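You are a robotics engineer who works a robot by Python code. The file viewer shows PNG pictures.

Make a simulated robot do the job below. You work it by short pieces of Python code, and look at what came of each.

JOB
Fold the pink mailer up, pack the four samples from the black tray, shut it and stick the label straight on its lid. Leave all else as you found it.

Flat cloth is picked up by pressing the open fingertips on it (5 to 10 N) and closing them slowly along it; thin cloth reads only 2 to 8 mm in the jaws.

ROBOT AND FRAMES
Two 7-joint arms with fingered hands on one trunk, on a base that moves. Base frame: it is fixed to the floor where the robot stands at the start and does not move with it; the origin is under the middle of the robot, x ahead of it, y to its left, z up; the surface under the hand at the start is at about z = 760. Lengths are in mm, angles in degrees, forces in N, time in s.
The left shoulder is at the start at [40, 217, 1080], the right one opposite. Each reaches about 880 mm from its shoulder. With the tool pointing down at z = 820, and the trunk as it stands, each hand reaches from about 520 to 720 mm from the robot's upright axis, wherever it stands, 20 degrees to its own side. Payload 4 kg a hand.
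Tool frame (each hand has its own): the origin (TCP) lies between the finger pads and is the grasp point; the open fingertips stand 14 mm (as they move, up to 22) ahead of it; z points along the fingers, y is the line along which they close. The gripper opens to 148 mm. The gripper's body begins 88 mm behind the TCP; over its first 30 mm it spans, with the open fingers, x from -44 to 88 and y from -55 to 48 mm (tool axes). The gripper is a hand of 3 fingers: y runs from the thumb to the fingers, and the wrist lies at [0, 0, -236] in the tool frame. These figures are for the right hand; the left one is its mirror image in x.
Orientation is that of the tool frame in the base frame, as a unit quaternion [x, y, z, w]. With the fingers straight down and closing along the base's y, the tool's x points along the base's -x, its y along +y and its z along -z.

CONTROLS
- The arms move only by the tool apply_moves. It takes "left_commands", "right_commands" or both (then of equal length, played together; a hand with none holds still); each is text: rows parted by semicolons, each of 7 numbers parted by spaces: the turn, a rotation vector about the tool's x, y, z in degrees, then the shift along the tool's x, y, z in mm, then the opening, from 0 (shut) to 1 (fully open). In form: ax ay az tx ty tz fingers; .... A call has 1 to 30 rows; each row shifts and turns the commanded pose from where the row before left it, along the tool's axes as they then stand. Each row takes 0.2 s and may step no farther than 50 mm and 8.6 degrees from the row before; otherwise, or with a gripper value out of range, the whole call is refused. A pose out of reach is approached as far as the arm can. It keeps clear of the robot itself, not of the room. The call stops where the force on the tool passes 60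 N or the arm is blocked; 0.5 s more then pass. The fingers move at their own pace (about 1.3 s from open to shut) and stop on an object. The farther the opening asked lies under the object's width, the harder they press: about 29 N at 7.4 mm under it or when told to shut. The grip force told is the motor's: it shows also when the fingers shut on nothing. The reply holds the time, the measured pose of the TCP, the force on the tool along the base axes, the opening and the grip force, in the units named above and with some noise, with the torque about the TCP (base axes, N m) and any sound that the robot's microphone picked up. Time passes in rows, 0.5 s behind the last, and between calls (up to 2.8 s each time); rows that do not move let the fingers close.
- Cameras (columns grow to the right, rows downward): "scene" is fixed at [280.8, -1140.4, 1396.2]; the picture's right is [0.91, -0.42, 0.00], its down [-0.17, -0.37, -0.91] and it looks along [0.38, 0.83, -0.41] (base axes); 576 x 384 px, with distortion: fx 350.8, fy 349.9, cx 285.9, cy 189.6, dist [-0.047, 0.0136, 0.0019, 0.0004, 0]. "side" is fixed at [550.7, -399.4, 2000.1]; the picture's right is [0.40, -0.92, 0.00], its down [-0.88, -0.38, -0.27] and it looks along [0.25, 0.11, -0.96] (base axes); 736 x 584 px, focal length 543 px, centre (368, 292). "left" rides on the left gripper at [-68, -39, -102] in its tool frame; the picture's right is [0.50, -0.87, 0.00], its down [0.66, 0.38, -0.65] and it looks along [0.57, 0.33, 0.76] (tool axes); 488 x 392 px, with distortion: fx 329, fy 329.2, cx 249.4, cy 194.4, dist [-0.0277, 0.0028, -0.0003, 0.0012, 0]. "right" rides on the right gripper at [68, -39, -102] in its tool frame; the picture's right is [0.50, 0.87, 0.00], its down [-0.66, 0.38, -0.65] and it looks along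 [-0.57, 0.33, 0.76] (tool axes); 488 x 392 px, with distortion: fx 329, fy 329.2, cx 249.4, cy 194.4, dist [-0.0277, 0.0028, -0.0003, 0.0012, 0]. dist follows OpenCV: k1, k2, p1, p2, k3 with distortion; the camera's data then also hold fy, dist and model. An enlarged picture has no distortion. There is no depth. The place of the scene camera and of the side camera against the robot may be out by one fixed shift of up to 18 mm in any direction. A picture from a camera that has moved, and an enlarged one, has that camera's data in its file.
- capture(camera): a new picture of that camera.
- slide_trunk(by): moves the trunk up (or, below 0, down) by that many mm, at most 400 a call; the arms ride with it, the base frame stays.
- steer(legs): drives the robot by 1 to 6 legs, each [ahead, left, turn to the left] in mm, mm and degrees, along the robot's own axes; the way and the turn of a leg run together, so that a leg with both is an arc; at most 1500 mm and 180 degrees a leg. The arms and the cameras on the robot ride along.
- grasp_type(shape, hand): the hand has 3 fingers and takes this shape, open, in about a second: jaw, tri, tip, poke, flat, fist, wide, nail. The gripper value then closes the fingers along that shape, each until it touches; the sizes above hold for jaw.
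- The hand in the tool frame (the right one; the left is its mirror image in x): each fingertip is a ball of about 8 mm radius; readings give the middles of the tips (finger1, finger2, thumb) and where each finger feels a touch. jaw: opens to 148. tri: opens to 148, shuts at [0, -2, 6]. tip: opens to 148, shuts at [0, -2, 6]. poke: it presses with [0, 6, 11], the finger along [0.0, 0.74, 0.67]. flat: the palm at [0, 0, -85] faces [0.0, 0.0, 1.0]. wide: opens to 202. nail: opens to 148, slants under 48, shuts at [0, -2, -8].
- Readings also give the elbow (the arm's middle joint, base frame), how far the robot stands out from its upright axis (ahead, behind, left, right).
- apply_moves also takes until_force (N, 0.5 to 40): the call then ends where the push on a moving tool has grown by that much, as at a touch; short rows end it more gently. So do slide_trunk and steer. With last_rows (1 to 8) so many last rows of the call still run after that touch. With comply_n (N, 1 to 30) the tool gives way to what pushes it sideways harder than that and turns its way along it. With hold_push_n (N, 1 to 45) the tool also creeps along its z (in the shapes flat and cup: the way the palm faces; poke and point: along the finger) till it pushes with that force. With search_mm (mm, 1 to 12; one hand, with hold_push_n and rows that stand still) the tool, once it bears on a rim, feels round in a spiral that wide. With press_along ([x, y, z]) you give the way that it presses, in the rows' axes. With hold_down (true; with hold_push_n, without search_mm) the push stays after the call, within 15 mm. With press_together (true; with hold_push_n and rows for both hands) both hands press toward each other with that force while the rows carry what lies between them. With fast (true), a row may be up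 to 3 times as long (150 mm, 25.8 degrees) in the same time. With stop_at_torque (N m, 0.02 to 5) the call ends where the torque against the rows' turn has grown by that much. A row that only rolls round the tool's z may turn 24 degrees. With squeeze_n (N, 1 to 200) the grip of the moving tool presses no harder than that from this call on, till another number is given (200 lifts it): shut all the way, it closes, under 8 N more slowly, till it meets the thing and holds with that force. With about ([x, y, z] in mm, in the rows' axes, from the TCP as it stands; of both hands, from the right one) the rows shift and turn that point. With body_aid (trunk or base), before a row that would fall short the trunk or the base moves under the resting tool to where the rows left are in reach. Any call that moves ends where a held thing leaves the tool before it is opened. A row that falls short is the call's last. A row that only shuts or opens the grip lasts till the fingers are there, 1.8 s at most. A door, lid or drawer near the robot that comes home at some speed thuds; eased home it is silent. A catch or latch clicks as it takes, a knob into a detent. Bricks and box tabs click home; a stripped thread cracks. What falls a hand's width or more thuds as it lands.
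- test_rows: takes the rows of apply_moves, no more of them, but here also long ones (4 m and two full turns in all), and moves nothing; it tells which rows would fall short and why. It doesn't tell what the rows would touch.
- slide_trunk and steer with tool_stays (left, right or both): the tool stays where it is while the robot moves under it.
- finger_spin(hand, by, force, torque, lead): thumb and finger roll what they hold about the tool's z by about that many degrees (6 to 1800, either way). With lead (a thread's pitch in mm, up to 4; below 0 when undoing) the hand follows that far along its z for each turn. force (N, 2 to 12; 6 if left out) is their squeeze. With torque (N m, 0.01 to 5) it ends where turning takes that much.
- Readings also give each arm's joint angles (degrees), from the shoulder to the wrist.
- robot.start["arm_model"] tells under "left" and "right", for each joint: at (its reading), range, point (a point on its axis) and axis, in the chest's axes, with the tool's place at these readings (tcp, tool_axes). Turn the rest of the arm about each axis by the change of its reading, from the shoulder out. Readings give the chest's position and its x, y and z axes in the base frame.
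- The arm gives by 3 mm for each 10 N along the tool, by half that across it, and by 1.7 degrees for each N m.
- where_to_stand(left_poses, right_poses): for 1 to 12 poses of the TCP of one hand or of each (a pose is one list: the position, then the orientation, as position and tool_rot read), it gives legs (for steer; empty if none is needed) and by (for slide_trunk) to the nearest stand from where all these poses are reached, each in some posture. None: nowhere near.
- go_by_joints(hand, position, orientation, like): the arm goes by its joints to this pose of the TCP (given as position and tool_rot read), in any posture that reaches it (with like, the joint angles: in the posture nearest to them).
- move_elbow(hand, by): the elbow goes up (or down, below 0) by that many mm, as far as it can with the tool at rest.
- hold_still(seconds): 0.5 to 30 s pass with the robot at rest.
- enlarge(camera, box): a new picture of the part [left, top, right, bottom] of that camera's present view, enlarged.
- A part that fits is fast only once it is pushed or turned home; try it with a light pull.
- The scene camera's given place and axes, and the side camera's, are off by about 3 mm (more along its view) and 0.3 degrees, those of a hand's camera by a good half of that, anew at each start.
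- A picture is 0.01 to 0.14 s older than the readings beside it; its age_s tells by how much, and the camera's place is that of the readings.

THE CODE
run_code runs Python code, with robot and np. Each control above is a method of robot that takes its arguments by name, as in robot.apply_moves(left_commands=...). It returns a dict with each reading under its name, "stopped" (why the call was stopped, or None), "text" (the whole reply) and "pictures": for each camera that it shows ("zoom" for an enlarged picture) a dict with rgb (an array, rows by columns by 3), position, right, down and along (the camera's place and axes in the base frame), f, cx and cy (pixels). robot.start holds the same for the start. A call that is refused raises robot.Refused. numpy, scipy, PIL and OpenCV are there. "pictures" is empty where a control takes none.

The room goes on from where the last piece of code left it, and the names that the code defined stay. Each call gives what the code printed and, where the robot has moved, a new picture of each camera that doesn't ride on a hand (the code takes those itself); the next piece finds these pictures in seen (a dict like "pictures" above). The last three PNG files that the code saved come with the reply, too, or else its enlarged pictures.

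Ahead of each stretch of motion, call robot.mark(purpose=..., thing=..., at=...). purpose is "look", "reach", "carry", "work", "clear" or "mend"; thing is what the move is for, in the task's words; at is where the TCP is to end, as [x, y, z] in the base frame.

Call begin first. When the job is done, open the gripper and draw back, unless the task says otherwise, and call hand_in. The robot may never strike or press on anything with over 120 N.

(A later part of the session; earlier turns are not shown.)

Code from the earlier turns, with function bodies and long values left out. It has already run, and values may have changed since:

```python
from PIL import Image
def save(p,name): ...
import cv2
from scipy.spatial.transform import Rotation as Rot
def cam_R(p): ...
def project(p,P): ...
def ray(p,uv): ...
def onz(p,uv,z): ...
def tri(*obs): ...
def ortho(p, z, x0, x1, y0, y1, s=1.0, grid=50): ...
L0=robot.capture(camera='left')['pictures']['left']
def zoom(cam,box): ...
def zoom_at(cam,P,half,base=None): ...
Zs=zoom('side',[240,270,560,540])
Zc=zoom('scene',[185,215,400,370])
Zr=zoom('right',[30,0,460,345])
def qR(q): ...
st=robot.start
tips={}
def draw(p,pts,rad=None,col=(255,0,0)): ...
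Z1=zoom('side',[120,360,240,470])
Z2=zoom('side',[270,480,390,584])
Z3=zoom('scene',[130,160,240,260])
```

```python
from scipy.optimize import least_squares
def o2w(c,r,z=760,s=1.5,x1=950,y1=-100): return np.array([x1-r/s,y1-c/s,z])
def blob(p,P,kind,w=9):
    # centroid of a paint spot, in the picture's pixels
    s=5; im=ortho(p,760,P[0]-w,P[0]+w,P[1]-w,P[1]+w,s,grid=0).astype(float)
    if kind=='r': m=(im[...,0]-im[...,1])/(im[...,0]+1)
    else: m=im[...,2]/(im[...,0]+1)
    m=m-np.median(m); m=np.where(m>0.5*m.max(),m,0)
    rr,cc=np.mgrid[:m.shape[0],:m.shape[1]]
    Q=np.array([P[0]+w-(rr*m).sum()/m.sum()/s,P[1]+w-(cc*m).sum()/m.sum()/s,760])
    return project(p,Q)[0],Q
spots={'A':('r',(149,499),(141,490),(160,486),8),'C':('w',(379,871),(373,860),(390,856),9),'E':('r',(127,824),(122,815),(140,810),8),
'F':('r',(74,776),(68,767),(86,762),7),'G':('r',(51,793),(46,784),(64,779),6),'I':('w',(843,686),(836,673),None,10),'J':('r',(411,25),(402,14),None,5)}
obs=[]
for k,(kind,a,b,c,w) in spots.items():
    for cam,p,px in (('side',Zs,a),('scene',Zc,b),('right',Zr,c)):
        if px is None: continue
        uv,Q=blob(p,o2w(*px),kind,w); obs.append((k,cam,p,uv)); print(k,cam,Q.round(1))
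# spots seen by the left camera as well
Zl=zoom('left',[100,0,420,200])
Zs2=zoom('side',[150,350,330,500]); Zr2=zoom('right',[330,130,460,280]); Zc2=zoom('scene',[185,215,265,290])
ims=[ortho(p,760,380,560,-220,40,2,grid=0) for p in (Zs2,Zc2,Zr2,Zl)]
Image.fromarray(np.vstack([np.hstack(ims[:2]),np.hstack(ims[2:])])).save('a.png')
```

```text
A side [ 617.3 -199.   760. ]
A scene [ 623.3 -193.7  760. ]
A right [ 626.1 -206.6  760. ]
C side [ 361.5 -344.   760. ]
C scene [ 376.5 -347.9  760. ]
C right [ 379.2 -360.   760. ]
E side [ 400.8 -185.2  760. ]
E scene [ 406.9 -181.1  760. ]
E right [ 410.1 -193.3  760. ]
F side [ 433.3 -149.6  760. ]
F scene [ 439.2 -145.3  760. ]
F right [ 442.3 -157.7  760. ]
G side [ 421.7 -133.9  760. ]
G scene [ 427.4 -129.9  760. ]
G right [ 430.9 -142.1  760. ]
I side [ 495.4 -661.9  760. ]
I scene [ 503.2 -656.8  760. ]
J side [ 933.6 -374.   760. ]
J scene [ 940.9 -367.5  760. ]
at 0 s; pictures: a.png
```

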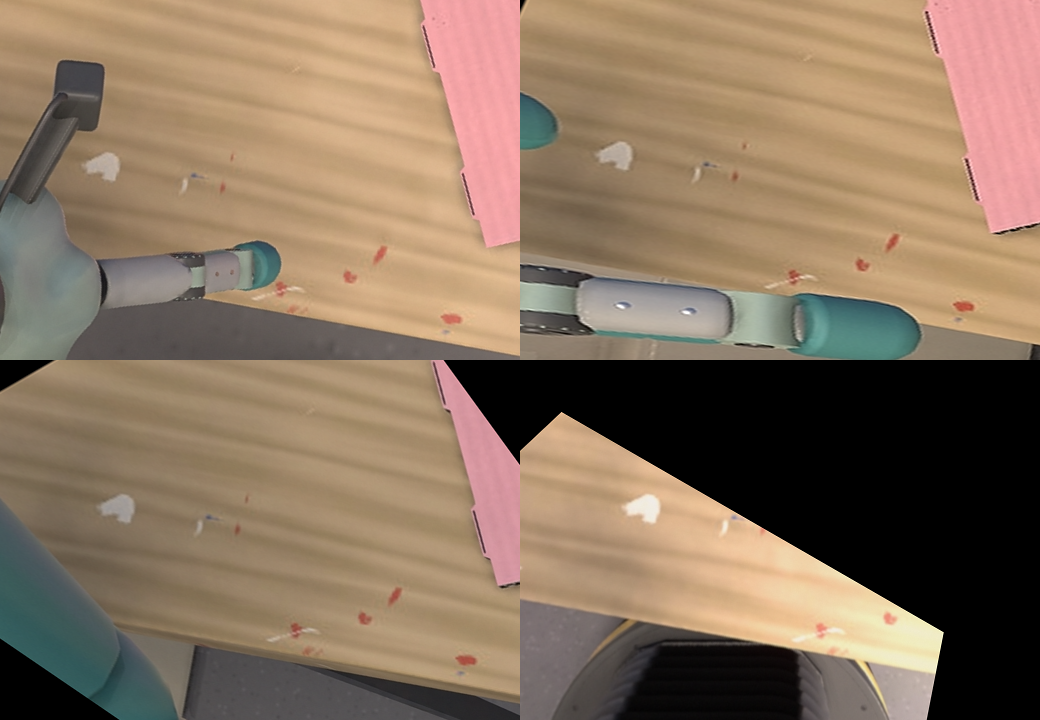

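```python
obs=[o for o in obs if not (o[0]=='C' and o[1]=='side') and o[0]!='I']
def w2(c,r): return np.array([560-r/2,40-c/2,760.])
for k,kind,w,L in (('W','w',14,[('side',Zs2,(103,166)),('scene',Zc2,(96,155)),('right',Zr2,(118,148)),('left',Zl,(123,148))]),('G','r',6,[('left',Zl,(370,258))])):
    for cam,p,px in L:
        uv,Q=blob(p,w2(*px),kind,w); obs.append((k,cam,p,uv)); print(k,cam,Q.round(1))
obs+= [('C','side',Zs,project(Zs,o2w(379,871))[0]),('I','side',Zs,project(Zs,o2w(843,686))[0]),('I','scene',Zc,project(Zc,o2w(836,673))[0])]
obs+= [('D',c,p,project(p,o2w(*px))[0]) for c,p,px in (('side',Zs,(621,772)),('scene',Zc,(613,761)),('right',Zr,(631,758)))]
obs+= [('J','right',Zr,None)][:0]
obs+= [('H',c,p,project(p,o2w(*px))[0]) for c,p,px in (('side',Zs,(445,39)),('scene',Zc,(436,27)),('right',Zr,(458,23)))]
keys=sorted(set(o[0] for o in obs)); cams=['side','scene','right','left']
def adj(p,dt,dr):
    q=dict(p); R=Rot.from_rotvec(np.radians(dr)).as_matrix()
    q['position']=np.array(p['position'])+dt
    for k in ('right','down','along'): q[k]=R@np.array(p[k])
    return q
def unpack(x):
    d={}
    for i,c in enumerate(cams): d[c]=(x[4+6*i:7+6*i]+(x[1:4] if i<2 else 0),x[7+6*i:10+6*i])
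    return d
def res(x):
    zt=x[0]; d=unpack(x); r=[]
    for k,c,p,uv in obs:
        P=onz(adj(p,*d[c]),uv,zt); j=keys.index(k); r+=list((P[:2]-x[28+2*j:30+2*j])/(1.5 if k=='H' else 0.4))
    r+=[(zt-760)/3]+list(x[1:4]/10)
    for i in range(4): r+=list(x[4+6*i:7+6*i]/(3 if i<2 else 1.5))+list(x[7+6*i:10+6*i]/(0.3 if i<2 else 0.17))
    return np.array(r)
x0=np.zeros(28+2*len(keys)); x0[0]=760
for k,c,p,uv in obs: j=keys.index(k); x0[28+2*j:30+2*j]=onz(p,uv,760)[:2]
sol=least_squares(res,x0); print(sol.x[:4].round(2), unpack(sol.x), np.abs(sol.fun).max())
COR=unpack(sol.x); SPOT={k:np.r_[sol.x[28+2*j:30+2*j],sol.x[0]] for j,k in enumerate(keys)}
def fix(p,cam): return adj(p,*COR[cam]) if cam in ('side','scene') else p
def cap(cam): return fix(robot.capture(camera=cam)['pictures'][cam],cam)
def zm(cam,box): return fix(zoom(cam,box),cam)
def zat(cam,P,half):
    p=cap(cam); uv=project(p,P)[0]; H,W=p['rgb'].shape[:2]; hh=half*H/W
    l=min(max(uv[0]-half,0),W-2*half); t=min(max(uv[1]-hh,0),H-2*hh)
    return zm(cam,[l,t,l+2*half,t+2*hh])
def orthoF(p,O,ang,z,u0,u1,v0,v1,s=2.0,grid=10):
    # top view in a frame at O turned by ang: up=+v (away), right=+u
    a=np.radians(ang); V=np.array([np.cos(a),np.sin(a),0]); U=np.array([np.sin(a),-np.cos(a),0])
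    H=int((v1-v0)*s); W=int((u1-u0)*s)
    vv,uu=np.meshgrid(v1-np.arange(H)/s,u0+np.arange(W)/s,indexing='ij')
    P=np.array([O[0],O[1],z])+uu.reshape(-1,1)*U+vv.reshape(-1,1)*V
    uv=project(p,P).astype(np.float32)
    im=np.ascontiguousarray(cv2.remap(p['rgb'],uv[:,0].reshape(H,W),uv[:,1].reshape(H,W),cv2.INTER_CUBIC))
    if grid:
        for v in range(int(np.ceil(v0/grid)*grid),int(v1),grid):
            r=int(round((v1-v)*s)); cv2.line(im,(0,r),(10 if v%50==0 else 4,r),(0,0,0),1)
            if v%50==0: cv2.putText(im,str(v),(12,r+4),0,0.4,(0,0,200),1)
        for u in range(int(np.ceil(u0/grid)*grid),int(u1),grid):
            c=int(round((u-u0)*s)); cv2.line(im,(c,0),(c,10 if u%50==0 else 4),(0,0,0),1)
            if u%50==0:
                cv2.putText(im,str(u),(c-12,22),0,0.4,(0,0,200),1)
                for v in range(int(np.ceil(v0/50)*50),int(v1),50): cv2.circle(im,(c,int(round((v1-v)*s))),1,(0,0,255),-1)
    return im
ZsF=fix(Zs,'side')
slots=[onz(ZsF,project(Zs,o2w(*px))[0],763) for px in ((332.5,560.5),(362,671),(652.5,475),(682,585.5))]
print(np.round(slots,1)); O0=np.mean(slots,0); d=(slots[2]+slots[3]-slots[0]-slots[1]); A0=np.degrees(np.arctan2(d[0],-d[1])); print(O0,A0)
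Image.fromarray(orthoF(ZsF,O0,A0,763,-290,290,-170,390,2.0)).save('a.png')
```

```text
W side [477.1 -12.  760. ]
W scene [482.6  -8.3 760. ]
W right [486.2 -19.5 760. ]
W left [486.4 -22.5 760. ]
G left [ 430.9 -144.3  760. ]
[760.88   1.88  -7.25  -5.7 ] {'side': (array([ 3.21365983, -6.94346292, -6.55995338]), array([-0.03987303, -0.24205493,  0.07355226])), 'scene': (array([ 0.71583164, -8.2112845 , -5.35016015]), array([ 0.11940263, -0.03981247, -0.16396698])), 'right': (array([ 0.53695671, -0.0931143 , -0.03984467]), array([-0.07984185,  0.04799443, -0.00235885])), 'left': (array([-0.57926518,  0.25626364, -0.05177873]), array([0.01972787, 0.03081333, 0.01890628]))} 0.8068497808861335
[[ 584.4 -330.1  763. ]
 [ 511.3 -349.7  763. ]
 [ 641.3 -541.7  763. ]
 [ 568.2 -561.3  763. ]]
[ 576.29758017 -445.68483632  763.        ] 15.033066403612185
at 0 s; pictures: a.png
```

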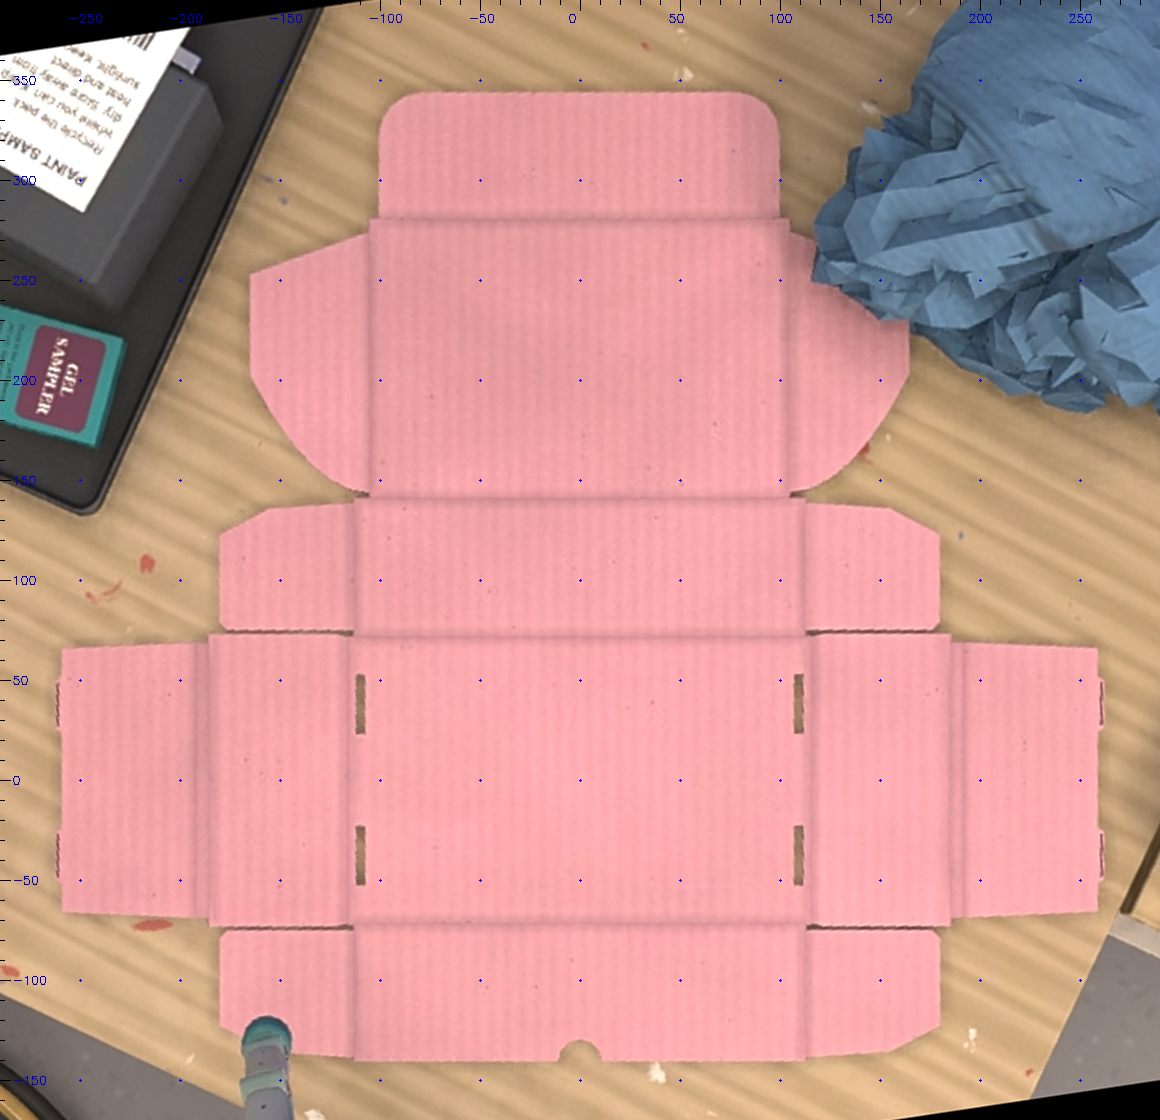

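```python
SS=cap('side'); SC=cap('scene')
print('shelf front right top',tri((SS,(499,257)),(SC,(404,150))))
print('shelf back right',tri((SS,(543,194)),(SC,(453,146))))
print('shelf front left',tri((SS,(288,131)),(SC,(339,115))))
print('card top right',tri((SS,(577,110)),(SC,(450,28))))
Zt=zm('side',[210,180,400,370]); Zu=zm('scene',[245,170,380,250])
pairs={'lab near left':((270,317),(186,129)),'lab near right':((350,379),(201,167)),'lab far left':((373,202),(313,120)),'lab far right':((452,262),(335,157)),
'yel nl':((141,432),(47,187)),'yel nr':((193,470),(53,213)),'yel fr':((252,400),(132,207)),'yel fl':((202,364),(123,181)),
'teal nl':((227,487),(67,222)),'teal nr':((330,531),(106,269)),'teal fr':((361,464),(166,254)),'teal fl':((260,421),(125,211)),
'cream nl':((369,187),(324,169)),'cream nr':((429,222),(347,195)),'cream fl':((440,88),(422,156)),'cream fr':((500,123),(448,181)),
'or nl':((472,206),(385,199)),'or nr':((536,231),(417,224)),'or fr':((581,142),(501,208)),'or fl':((518,117),(466,182))}
PT={}
for k,(a,b) in pairs.items():
    PT[k],e=tri((Zt,a),(Zu,b)); print(k,PT[k].round(1),e)
for k,uv in (('table FR',(459,584)),('table R mid',(508,503)),('table FL',(150,390)),('table BL',(328,162)),('table front',(400,548))): print(k,onz(SS,uv,761).round())
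save(zoom('scene',[0,200,300,384]),'a.png'); save(zoom('scene',[340,200,520,340]),'b.png')
Image.fromarray(orthoF(SS,[400,-300],-9,761,-500,500,-150,800,1.0)).save('c.png')
```

```text
shelf front right top (array([ 929.25747183, -487.7829292 , 1117.41159332]), [1.7, 1.7])
shelf back right (array([1071.53942447, -519.32831211, 1119.40427601]), [0.9, 0.9])
shelf front left (array([1007.45301999,  -51.63379387, 1117.58205802]), [1.0, 1.0])
card top right (array([1024.71242806, -484.64557929, 1411.643712  ]), [0.6, 0.6])
lab near left [791.  -76.2 840.6] [0.0, 0.0]
lab near right [ 771.6 -148.6  840. ] [1.0, 1.0]
lab far left [ 901.1 -106.5  840.6] [0.3, 0.3]
lab far right [ 881.7 -178.9  840. ] [0.3, 0.3]
yel nl [684.7  -8.8 775.2] [0.6, 0.6]
yel nr [673.4 -57.  774.5] [1.7, 1.7]
yel fr [740.4 -73.3 773.3] [0.5, 0.5]
yel fl [750.7 -27.  775.5] [0.2, 0.2]
teal nl [673.  -88.2 780.9] [0.1, 0.1]
teal nr [ 674.3 -171.5  778.4] [0.0, 0.0]
teal fr [ 728.3 -170.9  779. ] [0.2, 0.2]
teal fl [727.5 -87.6 779.1] [0.4, 0.4]
cream nl [930.8 -81.  774.3] [0.1, 0.1]
cream nr [ 922.7 -136.1  774.9] [0.3, 0.3]
cream fl [1028.9  -96.5  774.6] [0.5, 0.5]
cream fr [1019.9 -152.6  775.9] [0.7, 0.7]
or nl [ 946.9 -161.5  777.7] [0.8, 0.8]
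or nr [ 946.4 -215.1  779.2] [1.9, 1.9]
or fr [1030.4 -217.8  777. ] [0.5, 0.5]
or fl [1030.2 -164.3  777.9] [0.1, 0.1]
table FR [ 382. -688.  761.]
table R mid [ 569. -728.  761.]
table FL [472.  88. 761.]
table BL [1151.  -38.  761.]
table front [ 396. -551.  761.]
at 0 s; pictures: a.png, b.png, c.png
```

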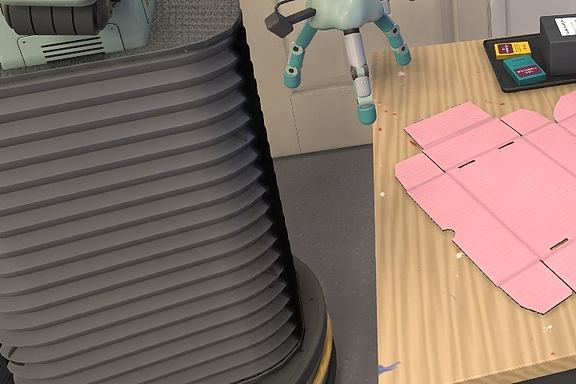

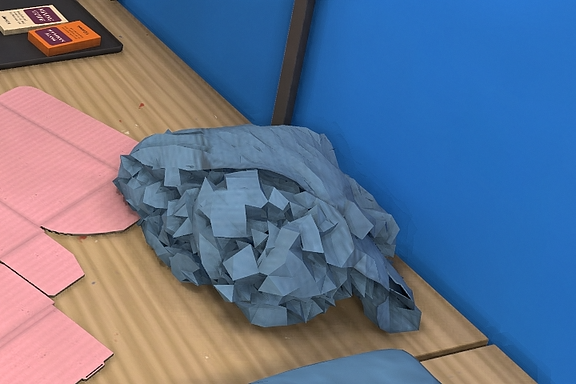

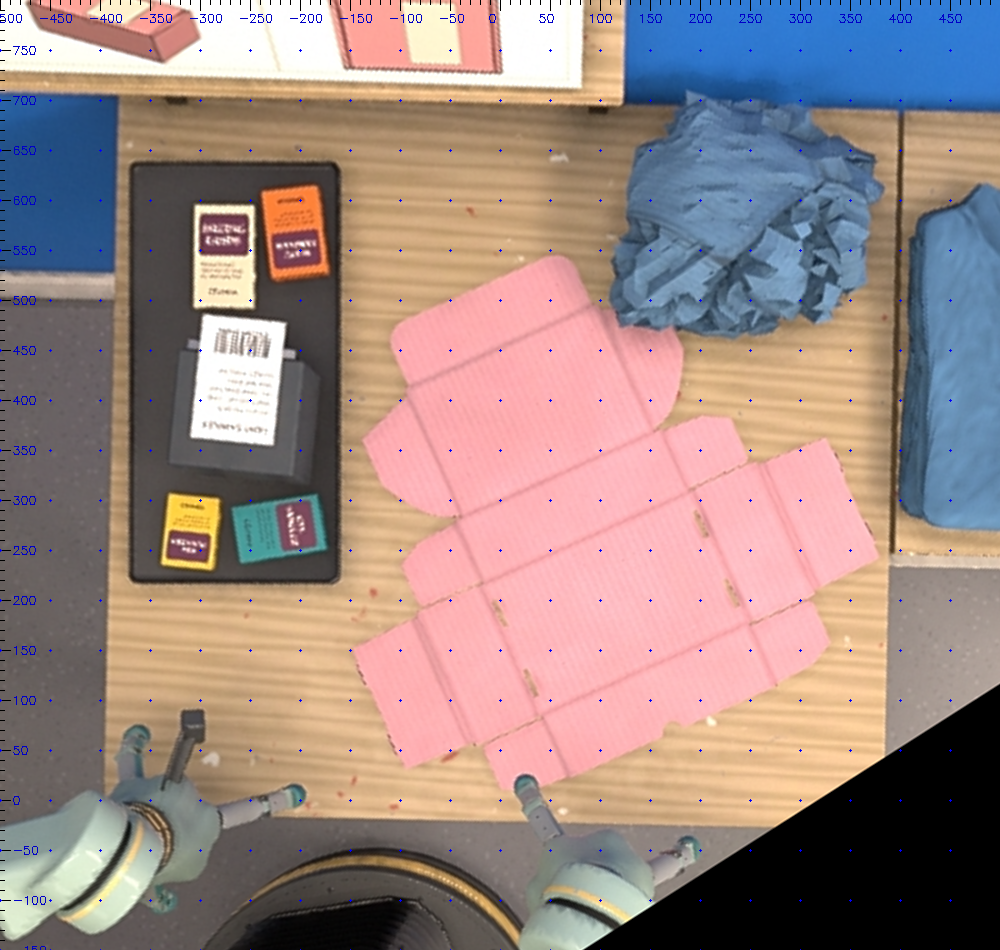

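```python
Z3f=fix(Z3,'scene'); Rr=qR(st['right_tool_rot']); Pr=np.array(st['right_position'])
def onplane(p,uv,P0,n):
    o,d=ray(p,uv); return o+d*((P0-o)@n)/(d@n)
for name,tip,pts in (('f1',[71.5,41.6,0],[(158,198),(147,241),(148,277),(187,150)]),('f2',[-72,41,0],[(358,159),(372,198),(377,232),(325,135)])):
    rad=Rr@np.array(tip)/np.linalg.norm(tip); n=np.cross(rad,Rr[:,2]); n*=np.sign(n@(Z3f['position']-Pr))
    for i,uv in enumerate(pts):
        X=onplane(Z3f,uv,Pr+n*(10 if i<2 else 0),n); print(name,i,'r',round((X-Pr)@rad,1),'z',round((X-Pr)@Rr[:,2],1))
AM=st['arm_model']
def fk(h,q):
    m=AM[h]; R=np.eye(3); t=np.zeros(3); pts=[]; axs=[]
    for i in range(7):
        a=np.array(m['axis'][i]); p=np.array(m['point'][i]); pts.append(R@p+t); axs.append(R@a)
        Ri=Rot.from_rotvec(a/np.linalg.norm(a)*np.radians(q[i]-m['at'][i])).as_matrix()
        t=t+R@(p-Ri@p); R=R@Ri
    return R@np.array(m['tcp'])+t, R@np.array(m['tool_axes']).T, np.array(pts), np.array(axs)
for h in ('left','right'):
    P,R,pts,_=fk(h,AM[h]['at']); C=np.array(st['chest axes']).T
    print(h,(C@P+st['chest position']).round(1),st[h+'_position'],(C@pts.T).T.round()+st['chest position'])
print(robot.test_rows(right_commands='0 0 0 -100 0 0 1'))
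```

```text
f1 0 r 63.4 z -47.5
f1 1 r 75.5 z -16.8
f1 2 r 84.8 z 15.7
f1 3 r 45.1 z -76.2
f2 0 r 67.1 z -48.5
f2 1 r 75.4 z -16.5
f2 2 r 85.2 z 16.9
f2 3 r 50.9 z -69.0
left [446.4 -51.1 920. ] [449.6, -51.3, 916.1] [[  40.5  145.5 1081.2]
 [  40.5  215.5 1081.2]
 [ 145.5  226.5 1111.2]
 [ 393.5  222.5 1178.2]
 [ 429.5  136.5 1176.2]
 [ 445.5  -50.5 1155.2]
 [ 445.5  -50.5 1100.2]]
right [ 355.8 -381.6  969.1] [359.5, -382.5, 965.8] [[  40.5 -147.5 1081.2]
 [  40.5 -217.5 1081.2]
 [  55.5 -297.5 1154.2]
 [ 121.5 -481.5 1321.2]
 [ 209.5 -461.5 1294.2]
 [ 355.5 -381.5 1205.2]
 [ 355.5 -381.5 1150.2]]
{'stopped': None, 'text': 'every row is in reach\nright fingertips at the last pose, as now bent (base frame): [[387.0, -341.0, 961.0], [529.0, -341.0, 961.0], [458.0, -464.0, 961.0]]', 'every row is in reach': '', 'right fingertips at the last pose, as now bent (base frame)': [[387.0, -341.0, 961.0], [529.0, -341.0, 961.0], [458.0, -464.0, 961.0]], 'pictures': {}}
at 0 s; pictures: scene, side
```

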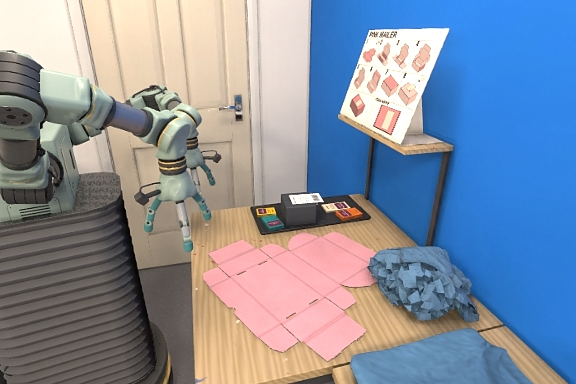

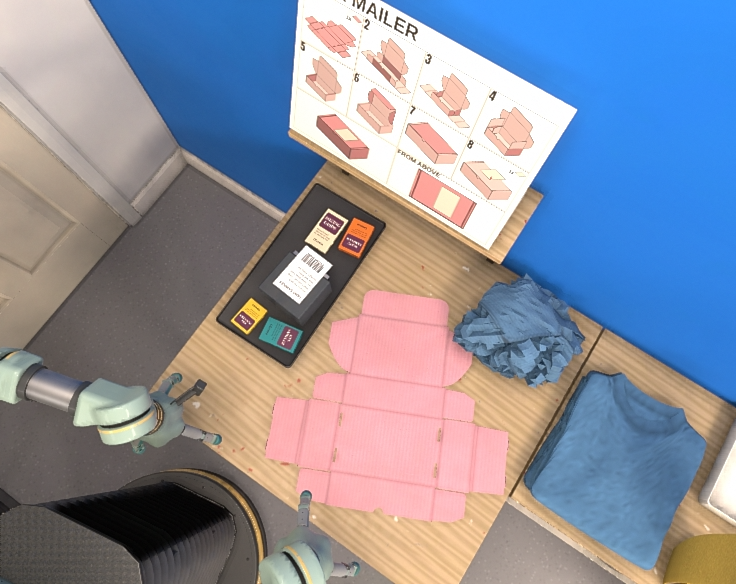

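```python
from scipy.spatial.transform import Slerp
LAST=dict(robot.start)
def upd(r):
    for k,v in r.items():
        if k!='pictures': LAST[k]=v
    return r
def pose(h): return np.array(LAST[h+'_position'],float), qR(LAST[h+'_tool_rot'])
CMD={h:[*pose(h),1.0] for h in ('left','right')}
def sync(h): CMD[h][0],CMD[h][1]=pose(h)
def mkrows(P,R,seq):
    out=[]
    for P2,R2,g in seq:
        rv=np.degrees(Rot.from_matrix(R.T@R2).as_rotvec()); t=R.T@(P2-P)
        out.append(' '.join('%.3f'%x for x in (*rv,*t,g))); P,R=P2,R2
    return out
def ang(R1,R2): return np.degrees(np.linalg.norm(Rot.from_matrix(R1.T@R2).as_rotvec()))
def lin(a,b,step=40,dang=8,n=None):
    if n is None: n=max(1,int(np.ceil(max(np.linalg.norm(b[0]-a[0])/step,ang(a[1],b[1])/dang))))
    rv=Rot.from_matrix(a[1].T@b[1]).as_rotvec()
    return [(a[0]+(b[0]-a[0])*k/n, a[1]@Rot.from_rotvec(rv*k/n).as_matrix(), a[2]+(b[2]-a[2])*k/n) for k in range(1,n+1)]
def show(r,hs=('left','right')):
    print('stopped:',r.get('stopped'),'t',r.get('clock'))
    skip=('position','tool_rot','ft_force','torque','width','grip_force','shape','fingertips','joint angles','elbow')
    for h in hs:
        print(h,'P',r.get(h+'_position'),'F',r.get(h+'_ft_force'),'T',r.get(h+'_torque'),'w',r.get(h+'_width'),'g',r.get(h+'_grip_force'),'q',np.round(r.get(h+'_joint angles',[])).tolist())
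    for k,v in r.items():
        if k in ('stopped','text','clock','pictures','trunk travel left (down, up)','robot x, y, heading','stands out','chest position','chest axes'): continue
        if any(k==h+'_'+s for h in ('left','right') for s in skip): continue
        print('  ',k,':',v)
robot.mark(purpose='reach',thing='pink mailer',at=[440,-400,950])
r=upd(robot.grasp_type(shape='nail',hand='right'))
P,R,g=CMD['right']
seq=lin((P,R,1.0),(np.array([440,-400,950.]),R,0.30),n=5)
r=upd(robot.apply_moves(right_commands=';'.join(mkrows(P,R,seq)))); CMD['right']=list(seq[-1])
print(r['text'])
P,R=pose('right')
save(zat('scene',P+[0,0,40],40),'a.png'); save(cap('right'),'b.png'); save(zat('side',P,50),'c.png')
```

```text
clock: 3.5
left_position: [449.6, -50.8, 915.8]
left_tool_rot: [0.0, 1.0, 0.0, 0.0]
left_ft_force: [1.6, 0.0, -0.2]
left_torque: [0.0, -0.02, 0.03]
left_width: 147.9
left_grip_force: 0.0
left_shape: jaw
left_fingertips: [[-71.4, 41.8, 6.4], [71.0, 41.1, 5.9], [0.4, -82.5, 5.8]]
left_joint angles: [105.9, 5.8, -97.4, 92.9, -105.6, 100.8, -35.8]
left_elbow: [392.7, 223.3, 1177.3]
right_position: [438.0, -398.4, 950.6]
right_tool_rot: [0.0, 1.0, 0.002, -0.001]
right_ft_force: [-0.5, 0.2, -0.2]
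right_torque: [0.0, 0.01, 0.04]
right_width: 46.3
right_grip_force: 0.0
right_shape: nail
right_fingertips: [[24.9, 14.8, -7.6], [-24.6, 15.3, -7.7], [0.2, -31.1, -6.9]]
right_joint angles: [-29.0, 131.5, 18.0, 104.6, 145.0, -78.7, -42.9]
right_elbow: [183.8, -484.8, 1286.5]
right joints allow a turn about the tool's z of: [230.0, -160.0]
trunk travel left (down, up): [-250.0, 256.0]
robot x, y, heading: [0.1, -1.4, 0.1]
stands out: [544.0, 276.0, 284.0, 566.0]
chest position: [4.9, -2.6, 1080.5]
chest axes: [[1.0, 0.0, -0.0042], [0.0, 1.0, 0.0018], [0.0042, -0.0018, 1.0]]
at 4 s; pictures: scene, side, a.png, b.png, c.png
```

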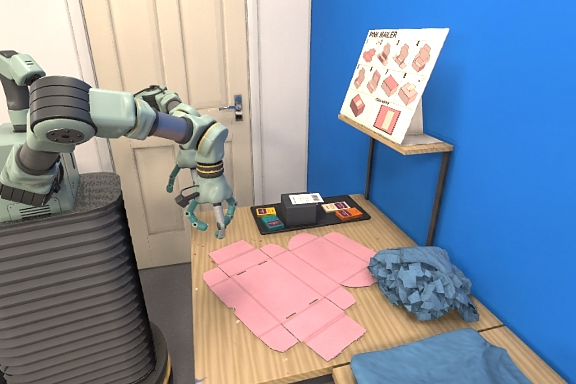

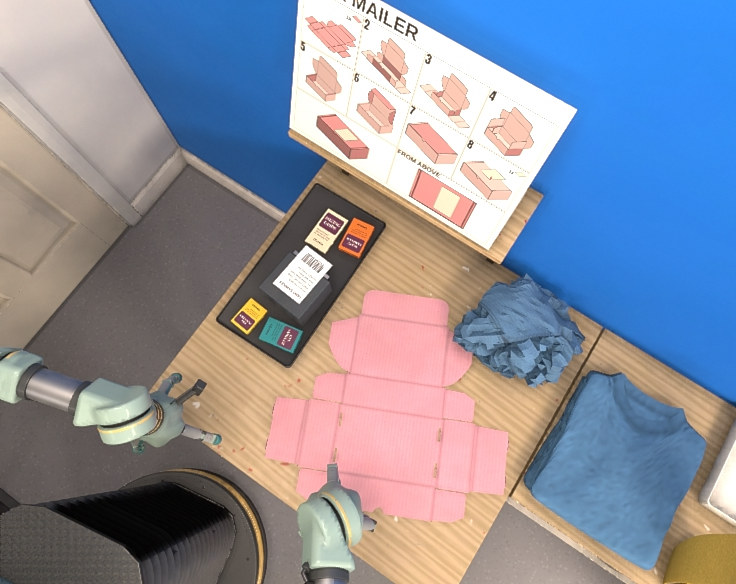

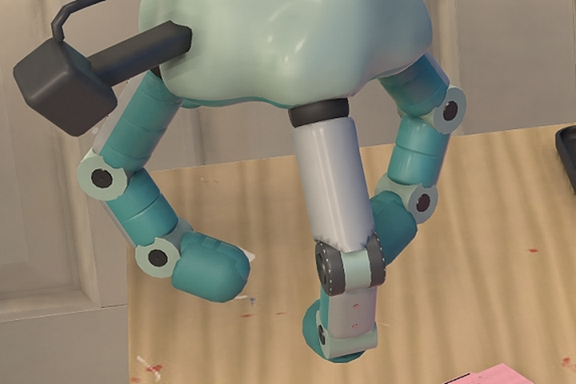

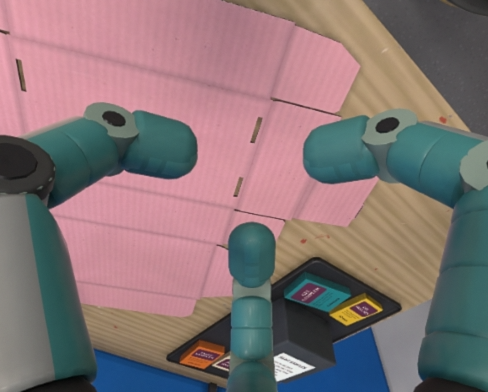

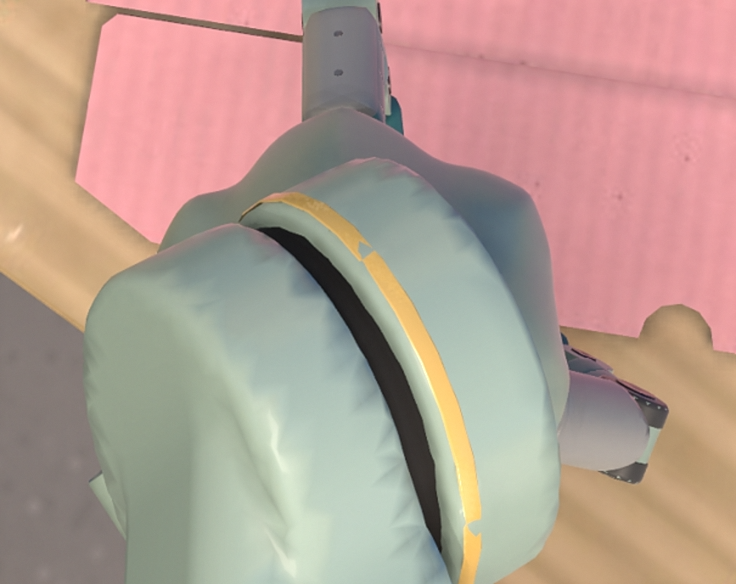

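```python
save(zoom('right',[110,95,220,195]),'a.png')
P,R=pose('right')
Zn=zat('scene',P+[0,0,40],40)
for name,tip,pts in (('f1',[24.9,14.8,0],[(101,178),(157,257),(248,281),(226,303),(182,291)]),('f2',[-24.6,15.3,0],[(450,110),(422,202)])):
    rad=R@np.array(tip)/np.linalg.norm(tip); n=np.cross(rad,R[:,2]); n*=np.sign(n@(Zn['position']-P))
    for i,uv in enumerate(pts):
        X=onplane(Zn,uv,P+n*(10 if i<2 else 0),n); print(name,i,'r',round((X-P)@rad,1),'z',round((X-P)@R[:,2],1))
Z=zat('scene',P+R@[25,15,-8],16)
Image.fromarray(draw(Z,[P+R@np.array(t) for t in LAST['right_fingertips']],8)).save('b.png')
Zq=zoom('right',[100,80,400,320])
Image.fromarray(draw(Zq,[P+R@np.array(t) for t in LAST['right_fingertips']],8)).save('c.png')
```

```text
f1 0 r 62.9 z -47.4
f1 1 r 46.8 z -18.1
f1 2 r 19.5 z -4.6
f1 3 r 28.2 z 4.6
f1 4 r 43.4 z 0.8
f2 0 r 68.1 z -45.7
f2 1 r 50.6 z -16.6
at 4 s; pictures: a.png, b.png, c.png
```

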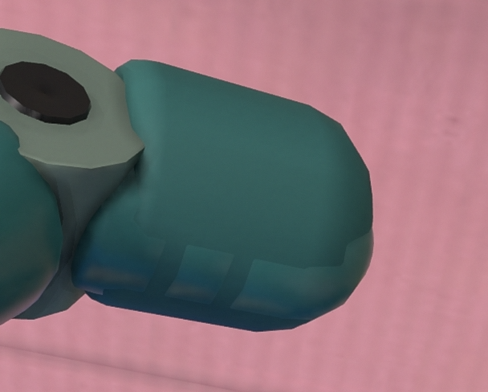

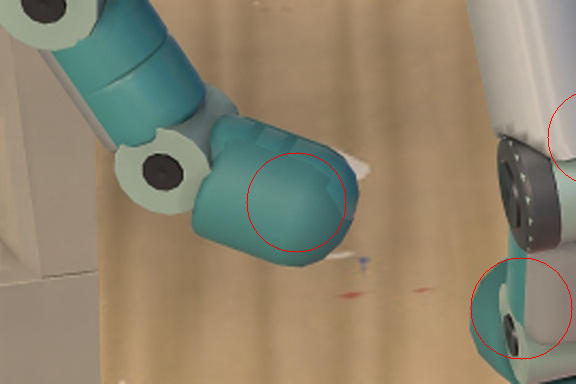

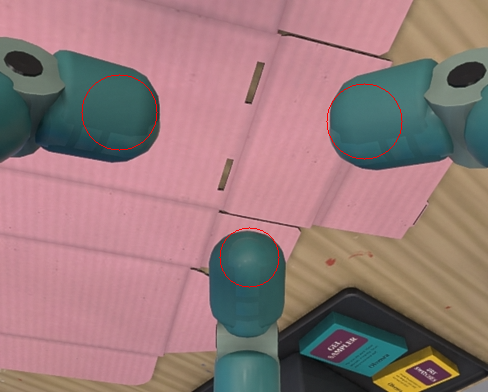

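```python
class Fr:
    def __init__(s,O,a,z=761.):
        s.O=np.array([O[0],O[1],z],float); s.a=a; r=np.radians(a)
        s.M=np.array([[np.sin(r),-np.cos(r),0],[np.cos(r),np.sin(r),0],[0,0,1]]).T
    def p(s,u,v=None,w=None): return s.O+s.M@(np.array(u,float) if v is None else np.array([u,v,w],float))
    def inv(s,P): return s.M.T@(np.array(P,float)-s.O)
    def d(s,x): return s.M@np.array(x,float)
    def R(s,Rl): return s.M@Rl
TB=Fr([400,-300],-10.2)
def rot(ax,deg):
    ax={'u':[1,0,0],'v':[0,1,0],'w':[0,0,1]}.get(ax,ax) if isinstance(ax,str) else ax
    ax=np.array(ax,float); return Rot.from_rotvec(ax/np.linalg.norm(ax)*np.radians(deg)).as_matrix()
def az(d): return np.array([np.cos(np.radians(d)),np.sin(np.radians(d)),0.])
def down(thumb_az,lean_az=0,lean=0):
    # tool pointing down, thumb toward azimuth thumb_az (0=+u, 90=+v), wrist leaning toward lean_az
    y=-az(thumb_az); z=np.array([0,0,-1.]); R=np.array([np.cross(y,z),y,z]).T
    return rot(np.cross([0,0,1],az(lean_az)),lean)@R
def ik(h,P,R,q0,it=60,wq=0.0):
    m=AM[h]; lo,hi=np.array(m['range']).T; q=np.array(q0,float)
    for _ in range(it):
        p,r,pts,axs=fk(h,q); e=np.r_[P-p,200*Rot.from_matrix(R@r.T).as_rotvec()]
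        if np.linalg.norm(e)<0.3: break
        J=np.vstack([np.cross(axs,p-pts).T,200*axs.T])
        dq=np.degrees(J.T@np.linalg.solve(J@J.T+100*np.eye(6),e)); dq*=min(1,20/np.abs(dq).max())
        q=np.clip(q+dq,lo+2,hi-2)
    return q,np.linalg.norm(e)
def chest(x,y,hd,dz=0):
    Rz=rot('w',hd); return np.array([x,y,1080+dz])+Rz@[8,-1,-3.5], Rz
def iks(h,P,R,stand,n=25,seed=0):
    c,Rz=chest(*stand); Pc=Rz.T@(P-c); Rc=Rz.T@R; lo,hi=np.array(AM[h]['range']).T; rng=np.random.default_rng(seed); out=[]
    for i in range(n):
        q,e=ik(h,Pc,Rc,rng.uniform(lo,hi))
        if e<1: out.append((np.minimum(q-lo,hi-q).min(),q,fk(h,q)[2][3]))
    out.sort(key=lambda t:-t[0]); return out
def quat(R): return Rot.from_matrix(R).as_quat().round(5).tolist()
def oracle(stand,L=None,Rr=None):
    # ask the robot whether poses would be in reach from a planned stand
    x,y,hd=LAST['robot x, y, heading']; D=rot('w',hd-stand[2]); dz=stand[3] if len(stand)>3 else 0
    f=lambda ps:[ (D@(P-[stand[0],stand[1],0])+[x,y,-dz]).round(1).tolist()+quat(D@R) for P,R in ps]
    kw={}
    if L: kw['left_poses']=f(L)
    if Rr: kw['right_poses']=f(Rr)
    return robot.where_to_stand(**kw)['text']
BX=Fr(TB.p(20,78,0),-10.2); B0=Fr(O0,A0)
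print(BX.O, TB.inv(O0))
Rn=BX.R(down(0,0,15)); Pn=BX.p(110,298,9)-Rn@[0,-31,-7]
Rh=down(225-60,225,35)
print('left cam dir',Rh@[-68,-39,-102])
for su,sv,dh in ((-30,-440,25),(-30,-440,15),(0,-420,15),(-60,-460,25)):
    s=BX.p(su,sv,0); stand=(s[0],s[1],-10.2+dh,0); print(np.round(stand))
    for nm,h,P,R in (('nail','right',Pn,Rn),('hold','left',BX.p(-45,-15,25),BX.R(Rh)),('drag0','left',B0.p(-45,-15,25),B0.R(Rh))):
        o=iks(h,P,R,stand); print(' ',nm,len(o),[(round(a),q.round().tolist(),e.round().tolist()) for a,q,e in o[:2]])
    print(oracle(stand,[(BX.p(-45,-15,25),BX.R(Rh)),(B0.p(-45,-15,25),B0.R(Rh))],[(Pn,Rn)]))
```

```text
[ 473.22556262 -333.4965219   761.        ] [112.16276485 199.30986551   2.        ]
left cam dir [-86.61555511 -86.93376625  38.591008  ]
[  45. -226.   15.    0.]
  nail 9 [(39, [79.0, 45.0, -82.0, 48.0, 125.0, -93.0, -36.0], [312.0, -451.0, -49.0]), (38, [60.0, 33.0, -19.0, 48.0, 93.0, -126.0, -26.0], [321.0, -404.0, -129.0])]
  hold 12 [(25, [48.0, 2.0, -64.0, 114.0, 78.0, -110.0, -7.0], [316.0, 204.0, -236.0]), (23, [45.0, 0.0, -61.0, 114.0, 78.0, -114.0, -9.0], [304.0, 195.0, -248.0])]
  drag0 2 [(2, [57.0, -21.0, -74.0, 81.0, 60.0, -101.0, 14.0], [318.0, 61.0, -173.0]), (2, [72.0, -19.0, -90.0, 81.0, -162.0, 87.0, 153.0], [356.0, 72.0, -102.0])]
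legs: [[75.0, -75.0, 0.0]]
by: 0.0
[  45. -226.    5.    0.]
  nail 8 [(15, [82.0, 20.0, -87.0, 17.0, 132.0, -96.0, -51.0], [387.0, -310.0, -44.0]), (15, [75.0, 15.0, -17.0, 17.0, 71.0, -110.0, -48.0], [387.0, -299.0, -60.0])]
  hold 11 [(22, [47.0, 11.0, -62.0, 122.0, 78.0, -112.0, 1.0], [313.0, 264.0, -235.0]), (22, [44.0, 10.0, -58.0, 122.0, 78.0, -116.0, -0.0], [301.0, 254.0, -250.0])]
  drag0 9 [(14, [82.0, -9.0, -99.0, 90.0, 72.0, -82.0, 38.0], [388.0, 132.0, -55.0]), (12, [56.0, -11.0, -71.0, 90.0, 62.0, -109.0, 23.0], [336.0, 120.0, -185.0])]
legs: [[75.0, -75.0, 0.0], [0.0, 0.0, 15.0]]
by: 0.0
[  60. -259.    5.    0.]
  nail 9 [(36, [66.0, 14.0, -13.0, 38.0, 77.0, -124.0, -31.0], [374.0, -296.0, -115.0]), (23, [69.0, 0.0, 34.0, 38.0, 117.0, 129.0, 41.0], [385.0, -234.0, -108.0])]
  hold 12 [(17, [47.0, 17.0, -62.0, 127.0, 79.0, -111.0, 2.0], [307.0, 301.0, -232.0]), (17, [41.0, 14.0, -55.0, 127.0, 81.0, -119.0, 1.0], [288.0, 282.0, -257.0])]
  drag0 9 [(16, [54.0, -7.0, -69.0, 99.0, 64.0, -115.0, 26.0], [332.0, 148.0, -203.0]), (6, [36.0, -17.0, -50.0, 99.0, 51.0, -126.0, 8.0], [256.0, 92.0, -263.0])]
legs: [[75.0, 0.0, 0.0], [0.0, 0.0, 15.0]]
by: 0.0
[  31. -193.   15.    0.]
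  nail 10 [(32, [76.0, 41.0, -71.0, 34.0, 121.0, -100.0, -43.0], [324.0, -433.0, -57.0]), (32, [66.0, 33.0, -21.0, 34.0, 88.0, -120.0, -39.0], [333.0, -405.0, -98.0])]
  hold 13 [(19, [47.0, -4.0, -63.0, 107.0, 75.0, -110.0, -10.0], [311.0, 167.0, -236.0]), (19, [46.0, -4.0, -63.0, 107.0, 75.0, -110.0, -10.0], [309.0, 165.0, -238.0])]
  drag0 0 []
legs: [[75.0, -150.0, 0.0]]
by: 0.0
at 4 s; pictures: scene, side
```

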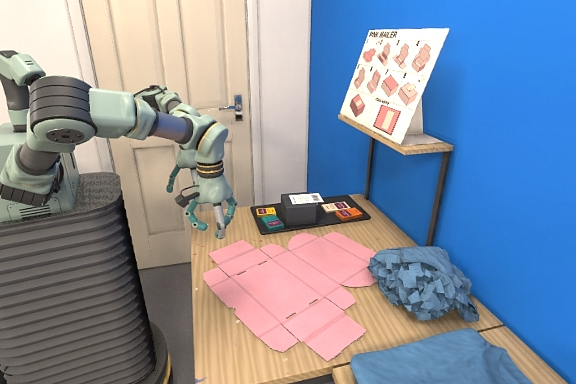

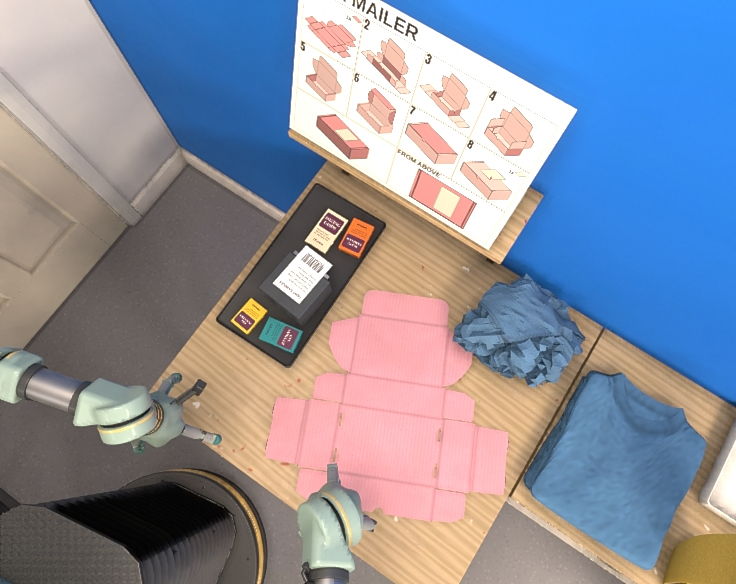

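```python
for su,sv,dh in ((0,-420,15),(0,-400,10),(0,-420,0),(20,-420,20)):
    s=BX.p(su,sv,0); stand=(s[0],s[1],-10.2+dh,0); print(su,sv,dh,np.round(stand))
    print('  hold',oracle(stand,[(BX.p(-45,-15,25),BX.R(Rh))]).replace('\n',' '))
    print('  drag',oracle(stand,[(B0.p(-45,-15,25),B0.R(Rh))]).replace('\n',' '))
    print('  nail',oracle(stand,None,[(Pn,Rn)]).replace('\n',' '))
    R2=BX.R(down(-25,-25,18)); print('  nail2',oracle(stand,None,[(BX.p(110,298,9)-R2@[0,-31,-7],R2)]).replace('\n',' '))
```

```text
0 -420 15 [  60. -259.    5.    0.]
  hold legs: [] by: 0.0
  drag legs: [] by: 0.0
  nail legs: [[150.0, 0.0, 0.0]] by: 0.0
  nail2 legs: [[150.0, 0.0, 0.0]] by: 0.0
0 -400 10 [  80. -263.   -0.    0.]
  hold legs: [] by: 0.0
  drag legs: [] by: 0.0
  nail legs: [[150.0, 0.0, 0.0]] by: 0.0
  nail2 legs: [[150.0, 0.0, 0.0]] by: 0.0
0 -420 0 [  60. -259.  -10.    0.]
  hold legs: [] by: 0.0
  drag legs: [] by: 0.0
  nail legs: [[150.0, 0.0, 0.0], [0.0, 0.0, 15.0]] by: 0.0
  nail2 legs: [[150.0, 75.0, 0.0]] by: 0.0
20 -420 20 [  56. -279.   10.    0.]
  hold legs: [] by: 0.0
  drag legs: [] by: 0.0
  nail legs: [[150.0, 0.0, 0.0]] by: 0.0
  nail2 legs: [[75.0, -75.0, 0.0]] by: 0.0
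at 4 s; pictures: scene, side
```

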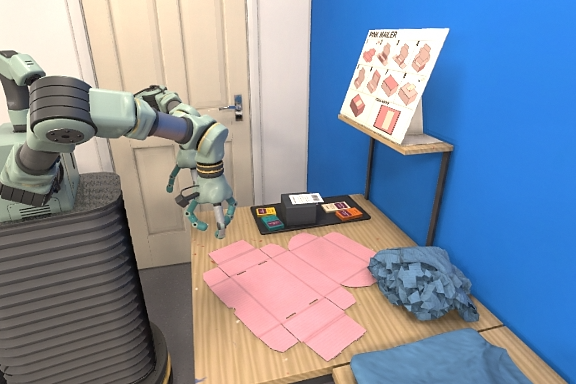

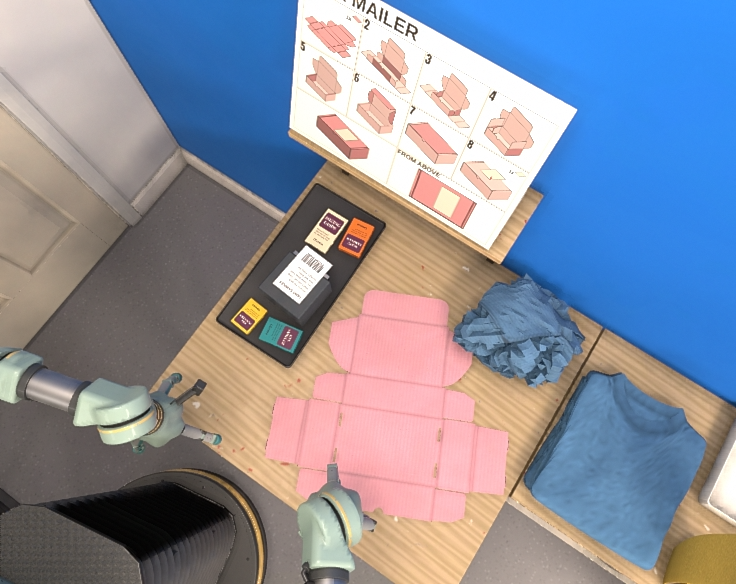

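```python
for uv in ((121,182),(152,345),(170,360)):
    o,d=ray(SC,uv); t=(-60-o[1])/d[1]; print(uv,(o+d*t).round(), 'dist of ray from axis',round(abs(o[0]*d[1]-o[1]*d[0])/np.hypot(*d[:2])))
for uv in ((249,97),(322,60),(329,57),(240,105)):
    o,d=ray(L0,uv); print(uv,[(o+d*(z-o[2])/d[2]).round().tolist() for z in (250,300,350)])
for uv in ((140,478),(205,477),(243,540)):
    print(uv,[onz(SS,uv,z).round().tolist() for z in (250,300,350)])
save(zoom('side',[0,400,300,584]),'a.png')
```

```text
(121, 182) [237. -60. 987.] dist of ray from axis 235
(152, 345) [225. -60. 315.] dist of ray from axis 221
(170, 360) [277. -60. 209.] dist of ray from axis 277
(249, 97) [[216.0, 85.0, 250.0], [235.0, 74.0, 300.0], [255.0, 63.0, 350.0]]
(322, 60) [[210.0, -105.0, 250.0], [230.0, -104.0, 300.0], [250.0, -103.0, 350.0]]
(329, 57) [[208.0, -121.0, 250.0], [228.0, -119.0, 300.0], [248.0, -117.0, 350.0]]
(240, 105) [[209.0, 116.0, 250.0], [229.0, 102.0, 300.0], [249.0, 89.0, 350.0]]
(140, 478) [[195.0, 189.0, 250.0], [205.0, 172.0, 300.0], [216.0, 155.0, 350.0]]
(205, 477) [[276.0, 9.0, 250.0], [284.0, -3.0, 300.0], [292.0, -15.0, 350.0]]
(243, 540) [[165.0, -177.0, 250.0], [177.0, -184.0, 300.0], [188.0, -191.0, 350.0]]
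at 4 s; pictures: a.png
```

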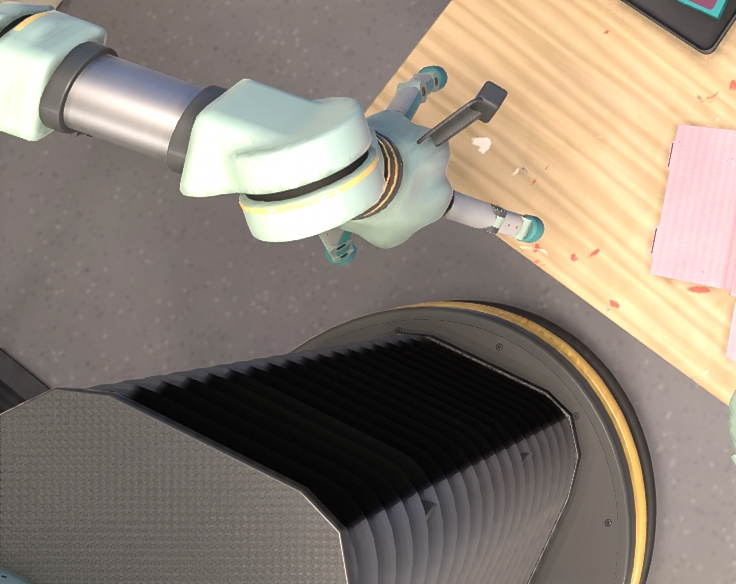

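```python
BX=Fr(TB.p(20,85,0),-10.2)
def drive(x,y,hd,**kw):
    x0,y0,h0=LAST['robot x, y, heading']; th=(hd-h0+180)%360-180
    d=rot('w',-(h0+th/2))@np.array([x-x0,y-y0,0]); k=1 if abs(th)<0.1 else np.radians(th/2)/np.sin(np.radians(th/2))
    r=upd(robot.steer(legs=[[float(d[0]*k),float(d[1]*k),float(th)]],**kw))
    for h in ('left','right'): sync(h)
    print(r['stopped'],r['robot x, y, heading']); return r
s=BX.p(0,-422,0); print(s)
robot.mark(purpose='reach',thing='pink mailer',at=[517,-272,916])
r=drive(s[0],s[1],5.0); show(r)
```

```text
[  64.78438531 -260.00635467  761.        ]
None [60.1, -260.3, 4.5]
stopped: None t 6.3
left P [516.5, -273.6, 916.7] F [0.0, -1.1, -0.4] T [-0.04, 0.01, -0.03] w 147.9 g 0.0 q [106.0, 6.0, -97.0, 93.0, -106.0, 101.0, -36.0]
right P [532.9, -618.0, 951.3] F [0.3, -0.6, 0.9] T [0.01, 0.02, 0.01] w 46.8 g 0.1 q [-29.0, 132.0, 18.0, 105.0, 145.0, -79.0, -43.0]
at 6 s; pictures: scene, side
```

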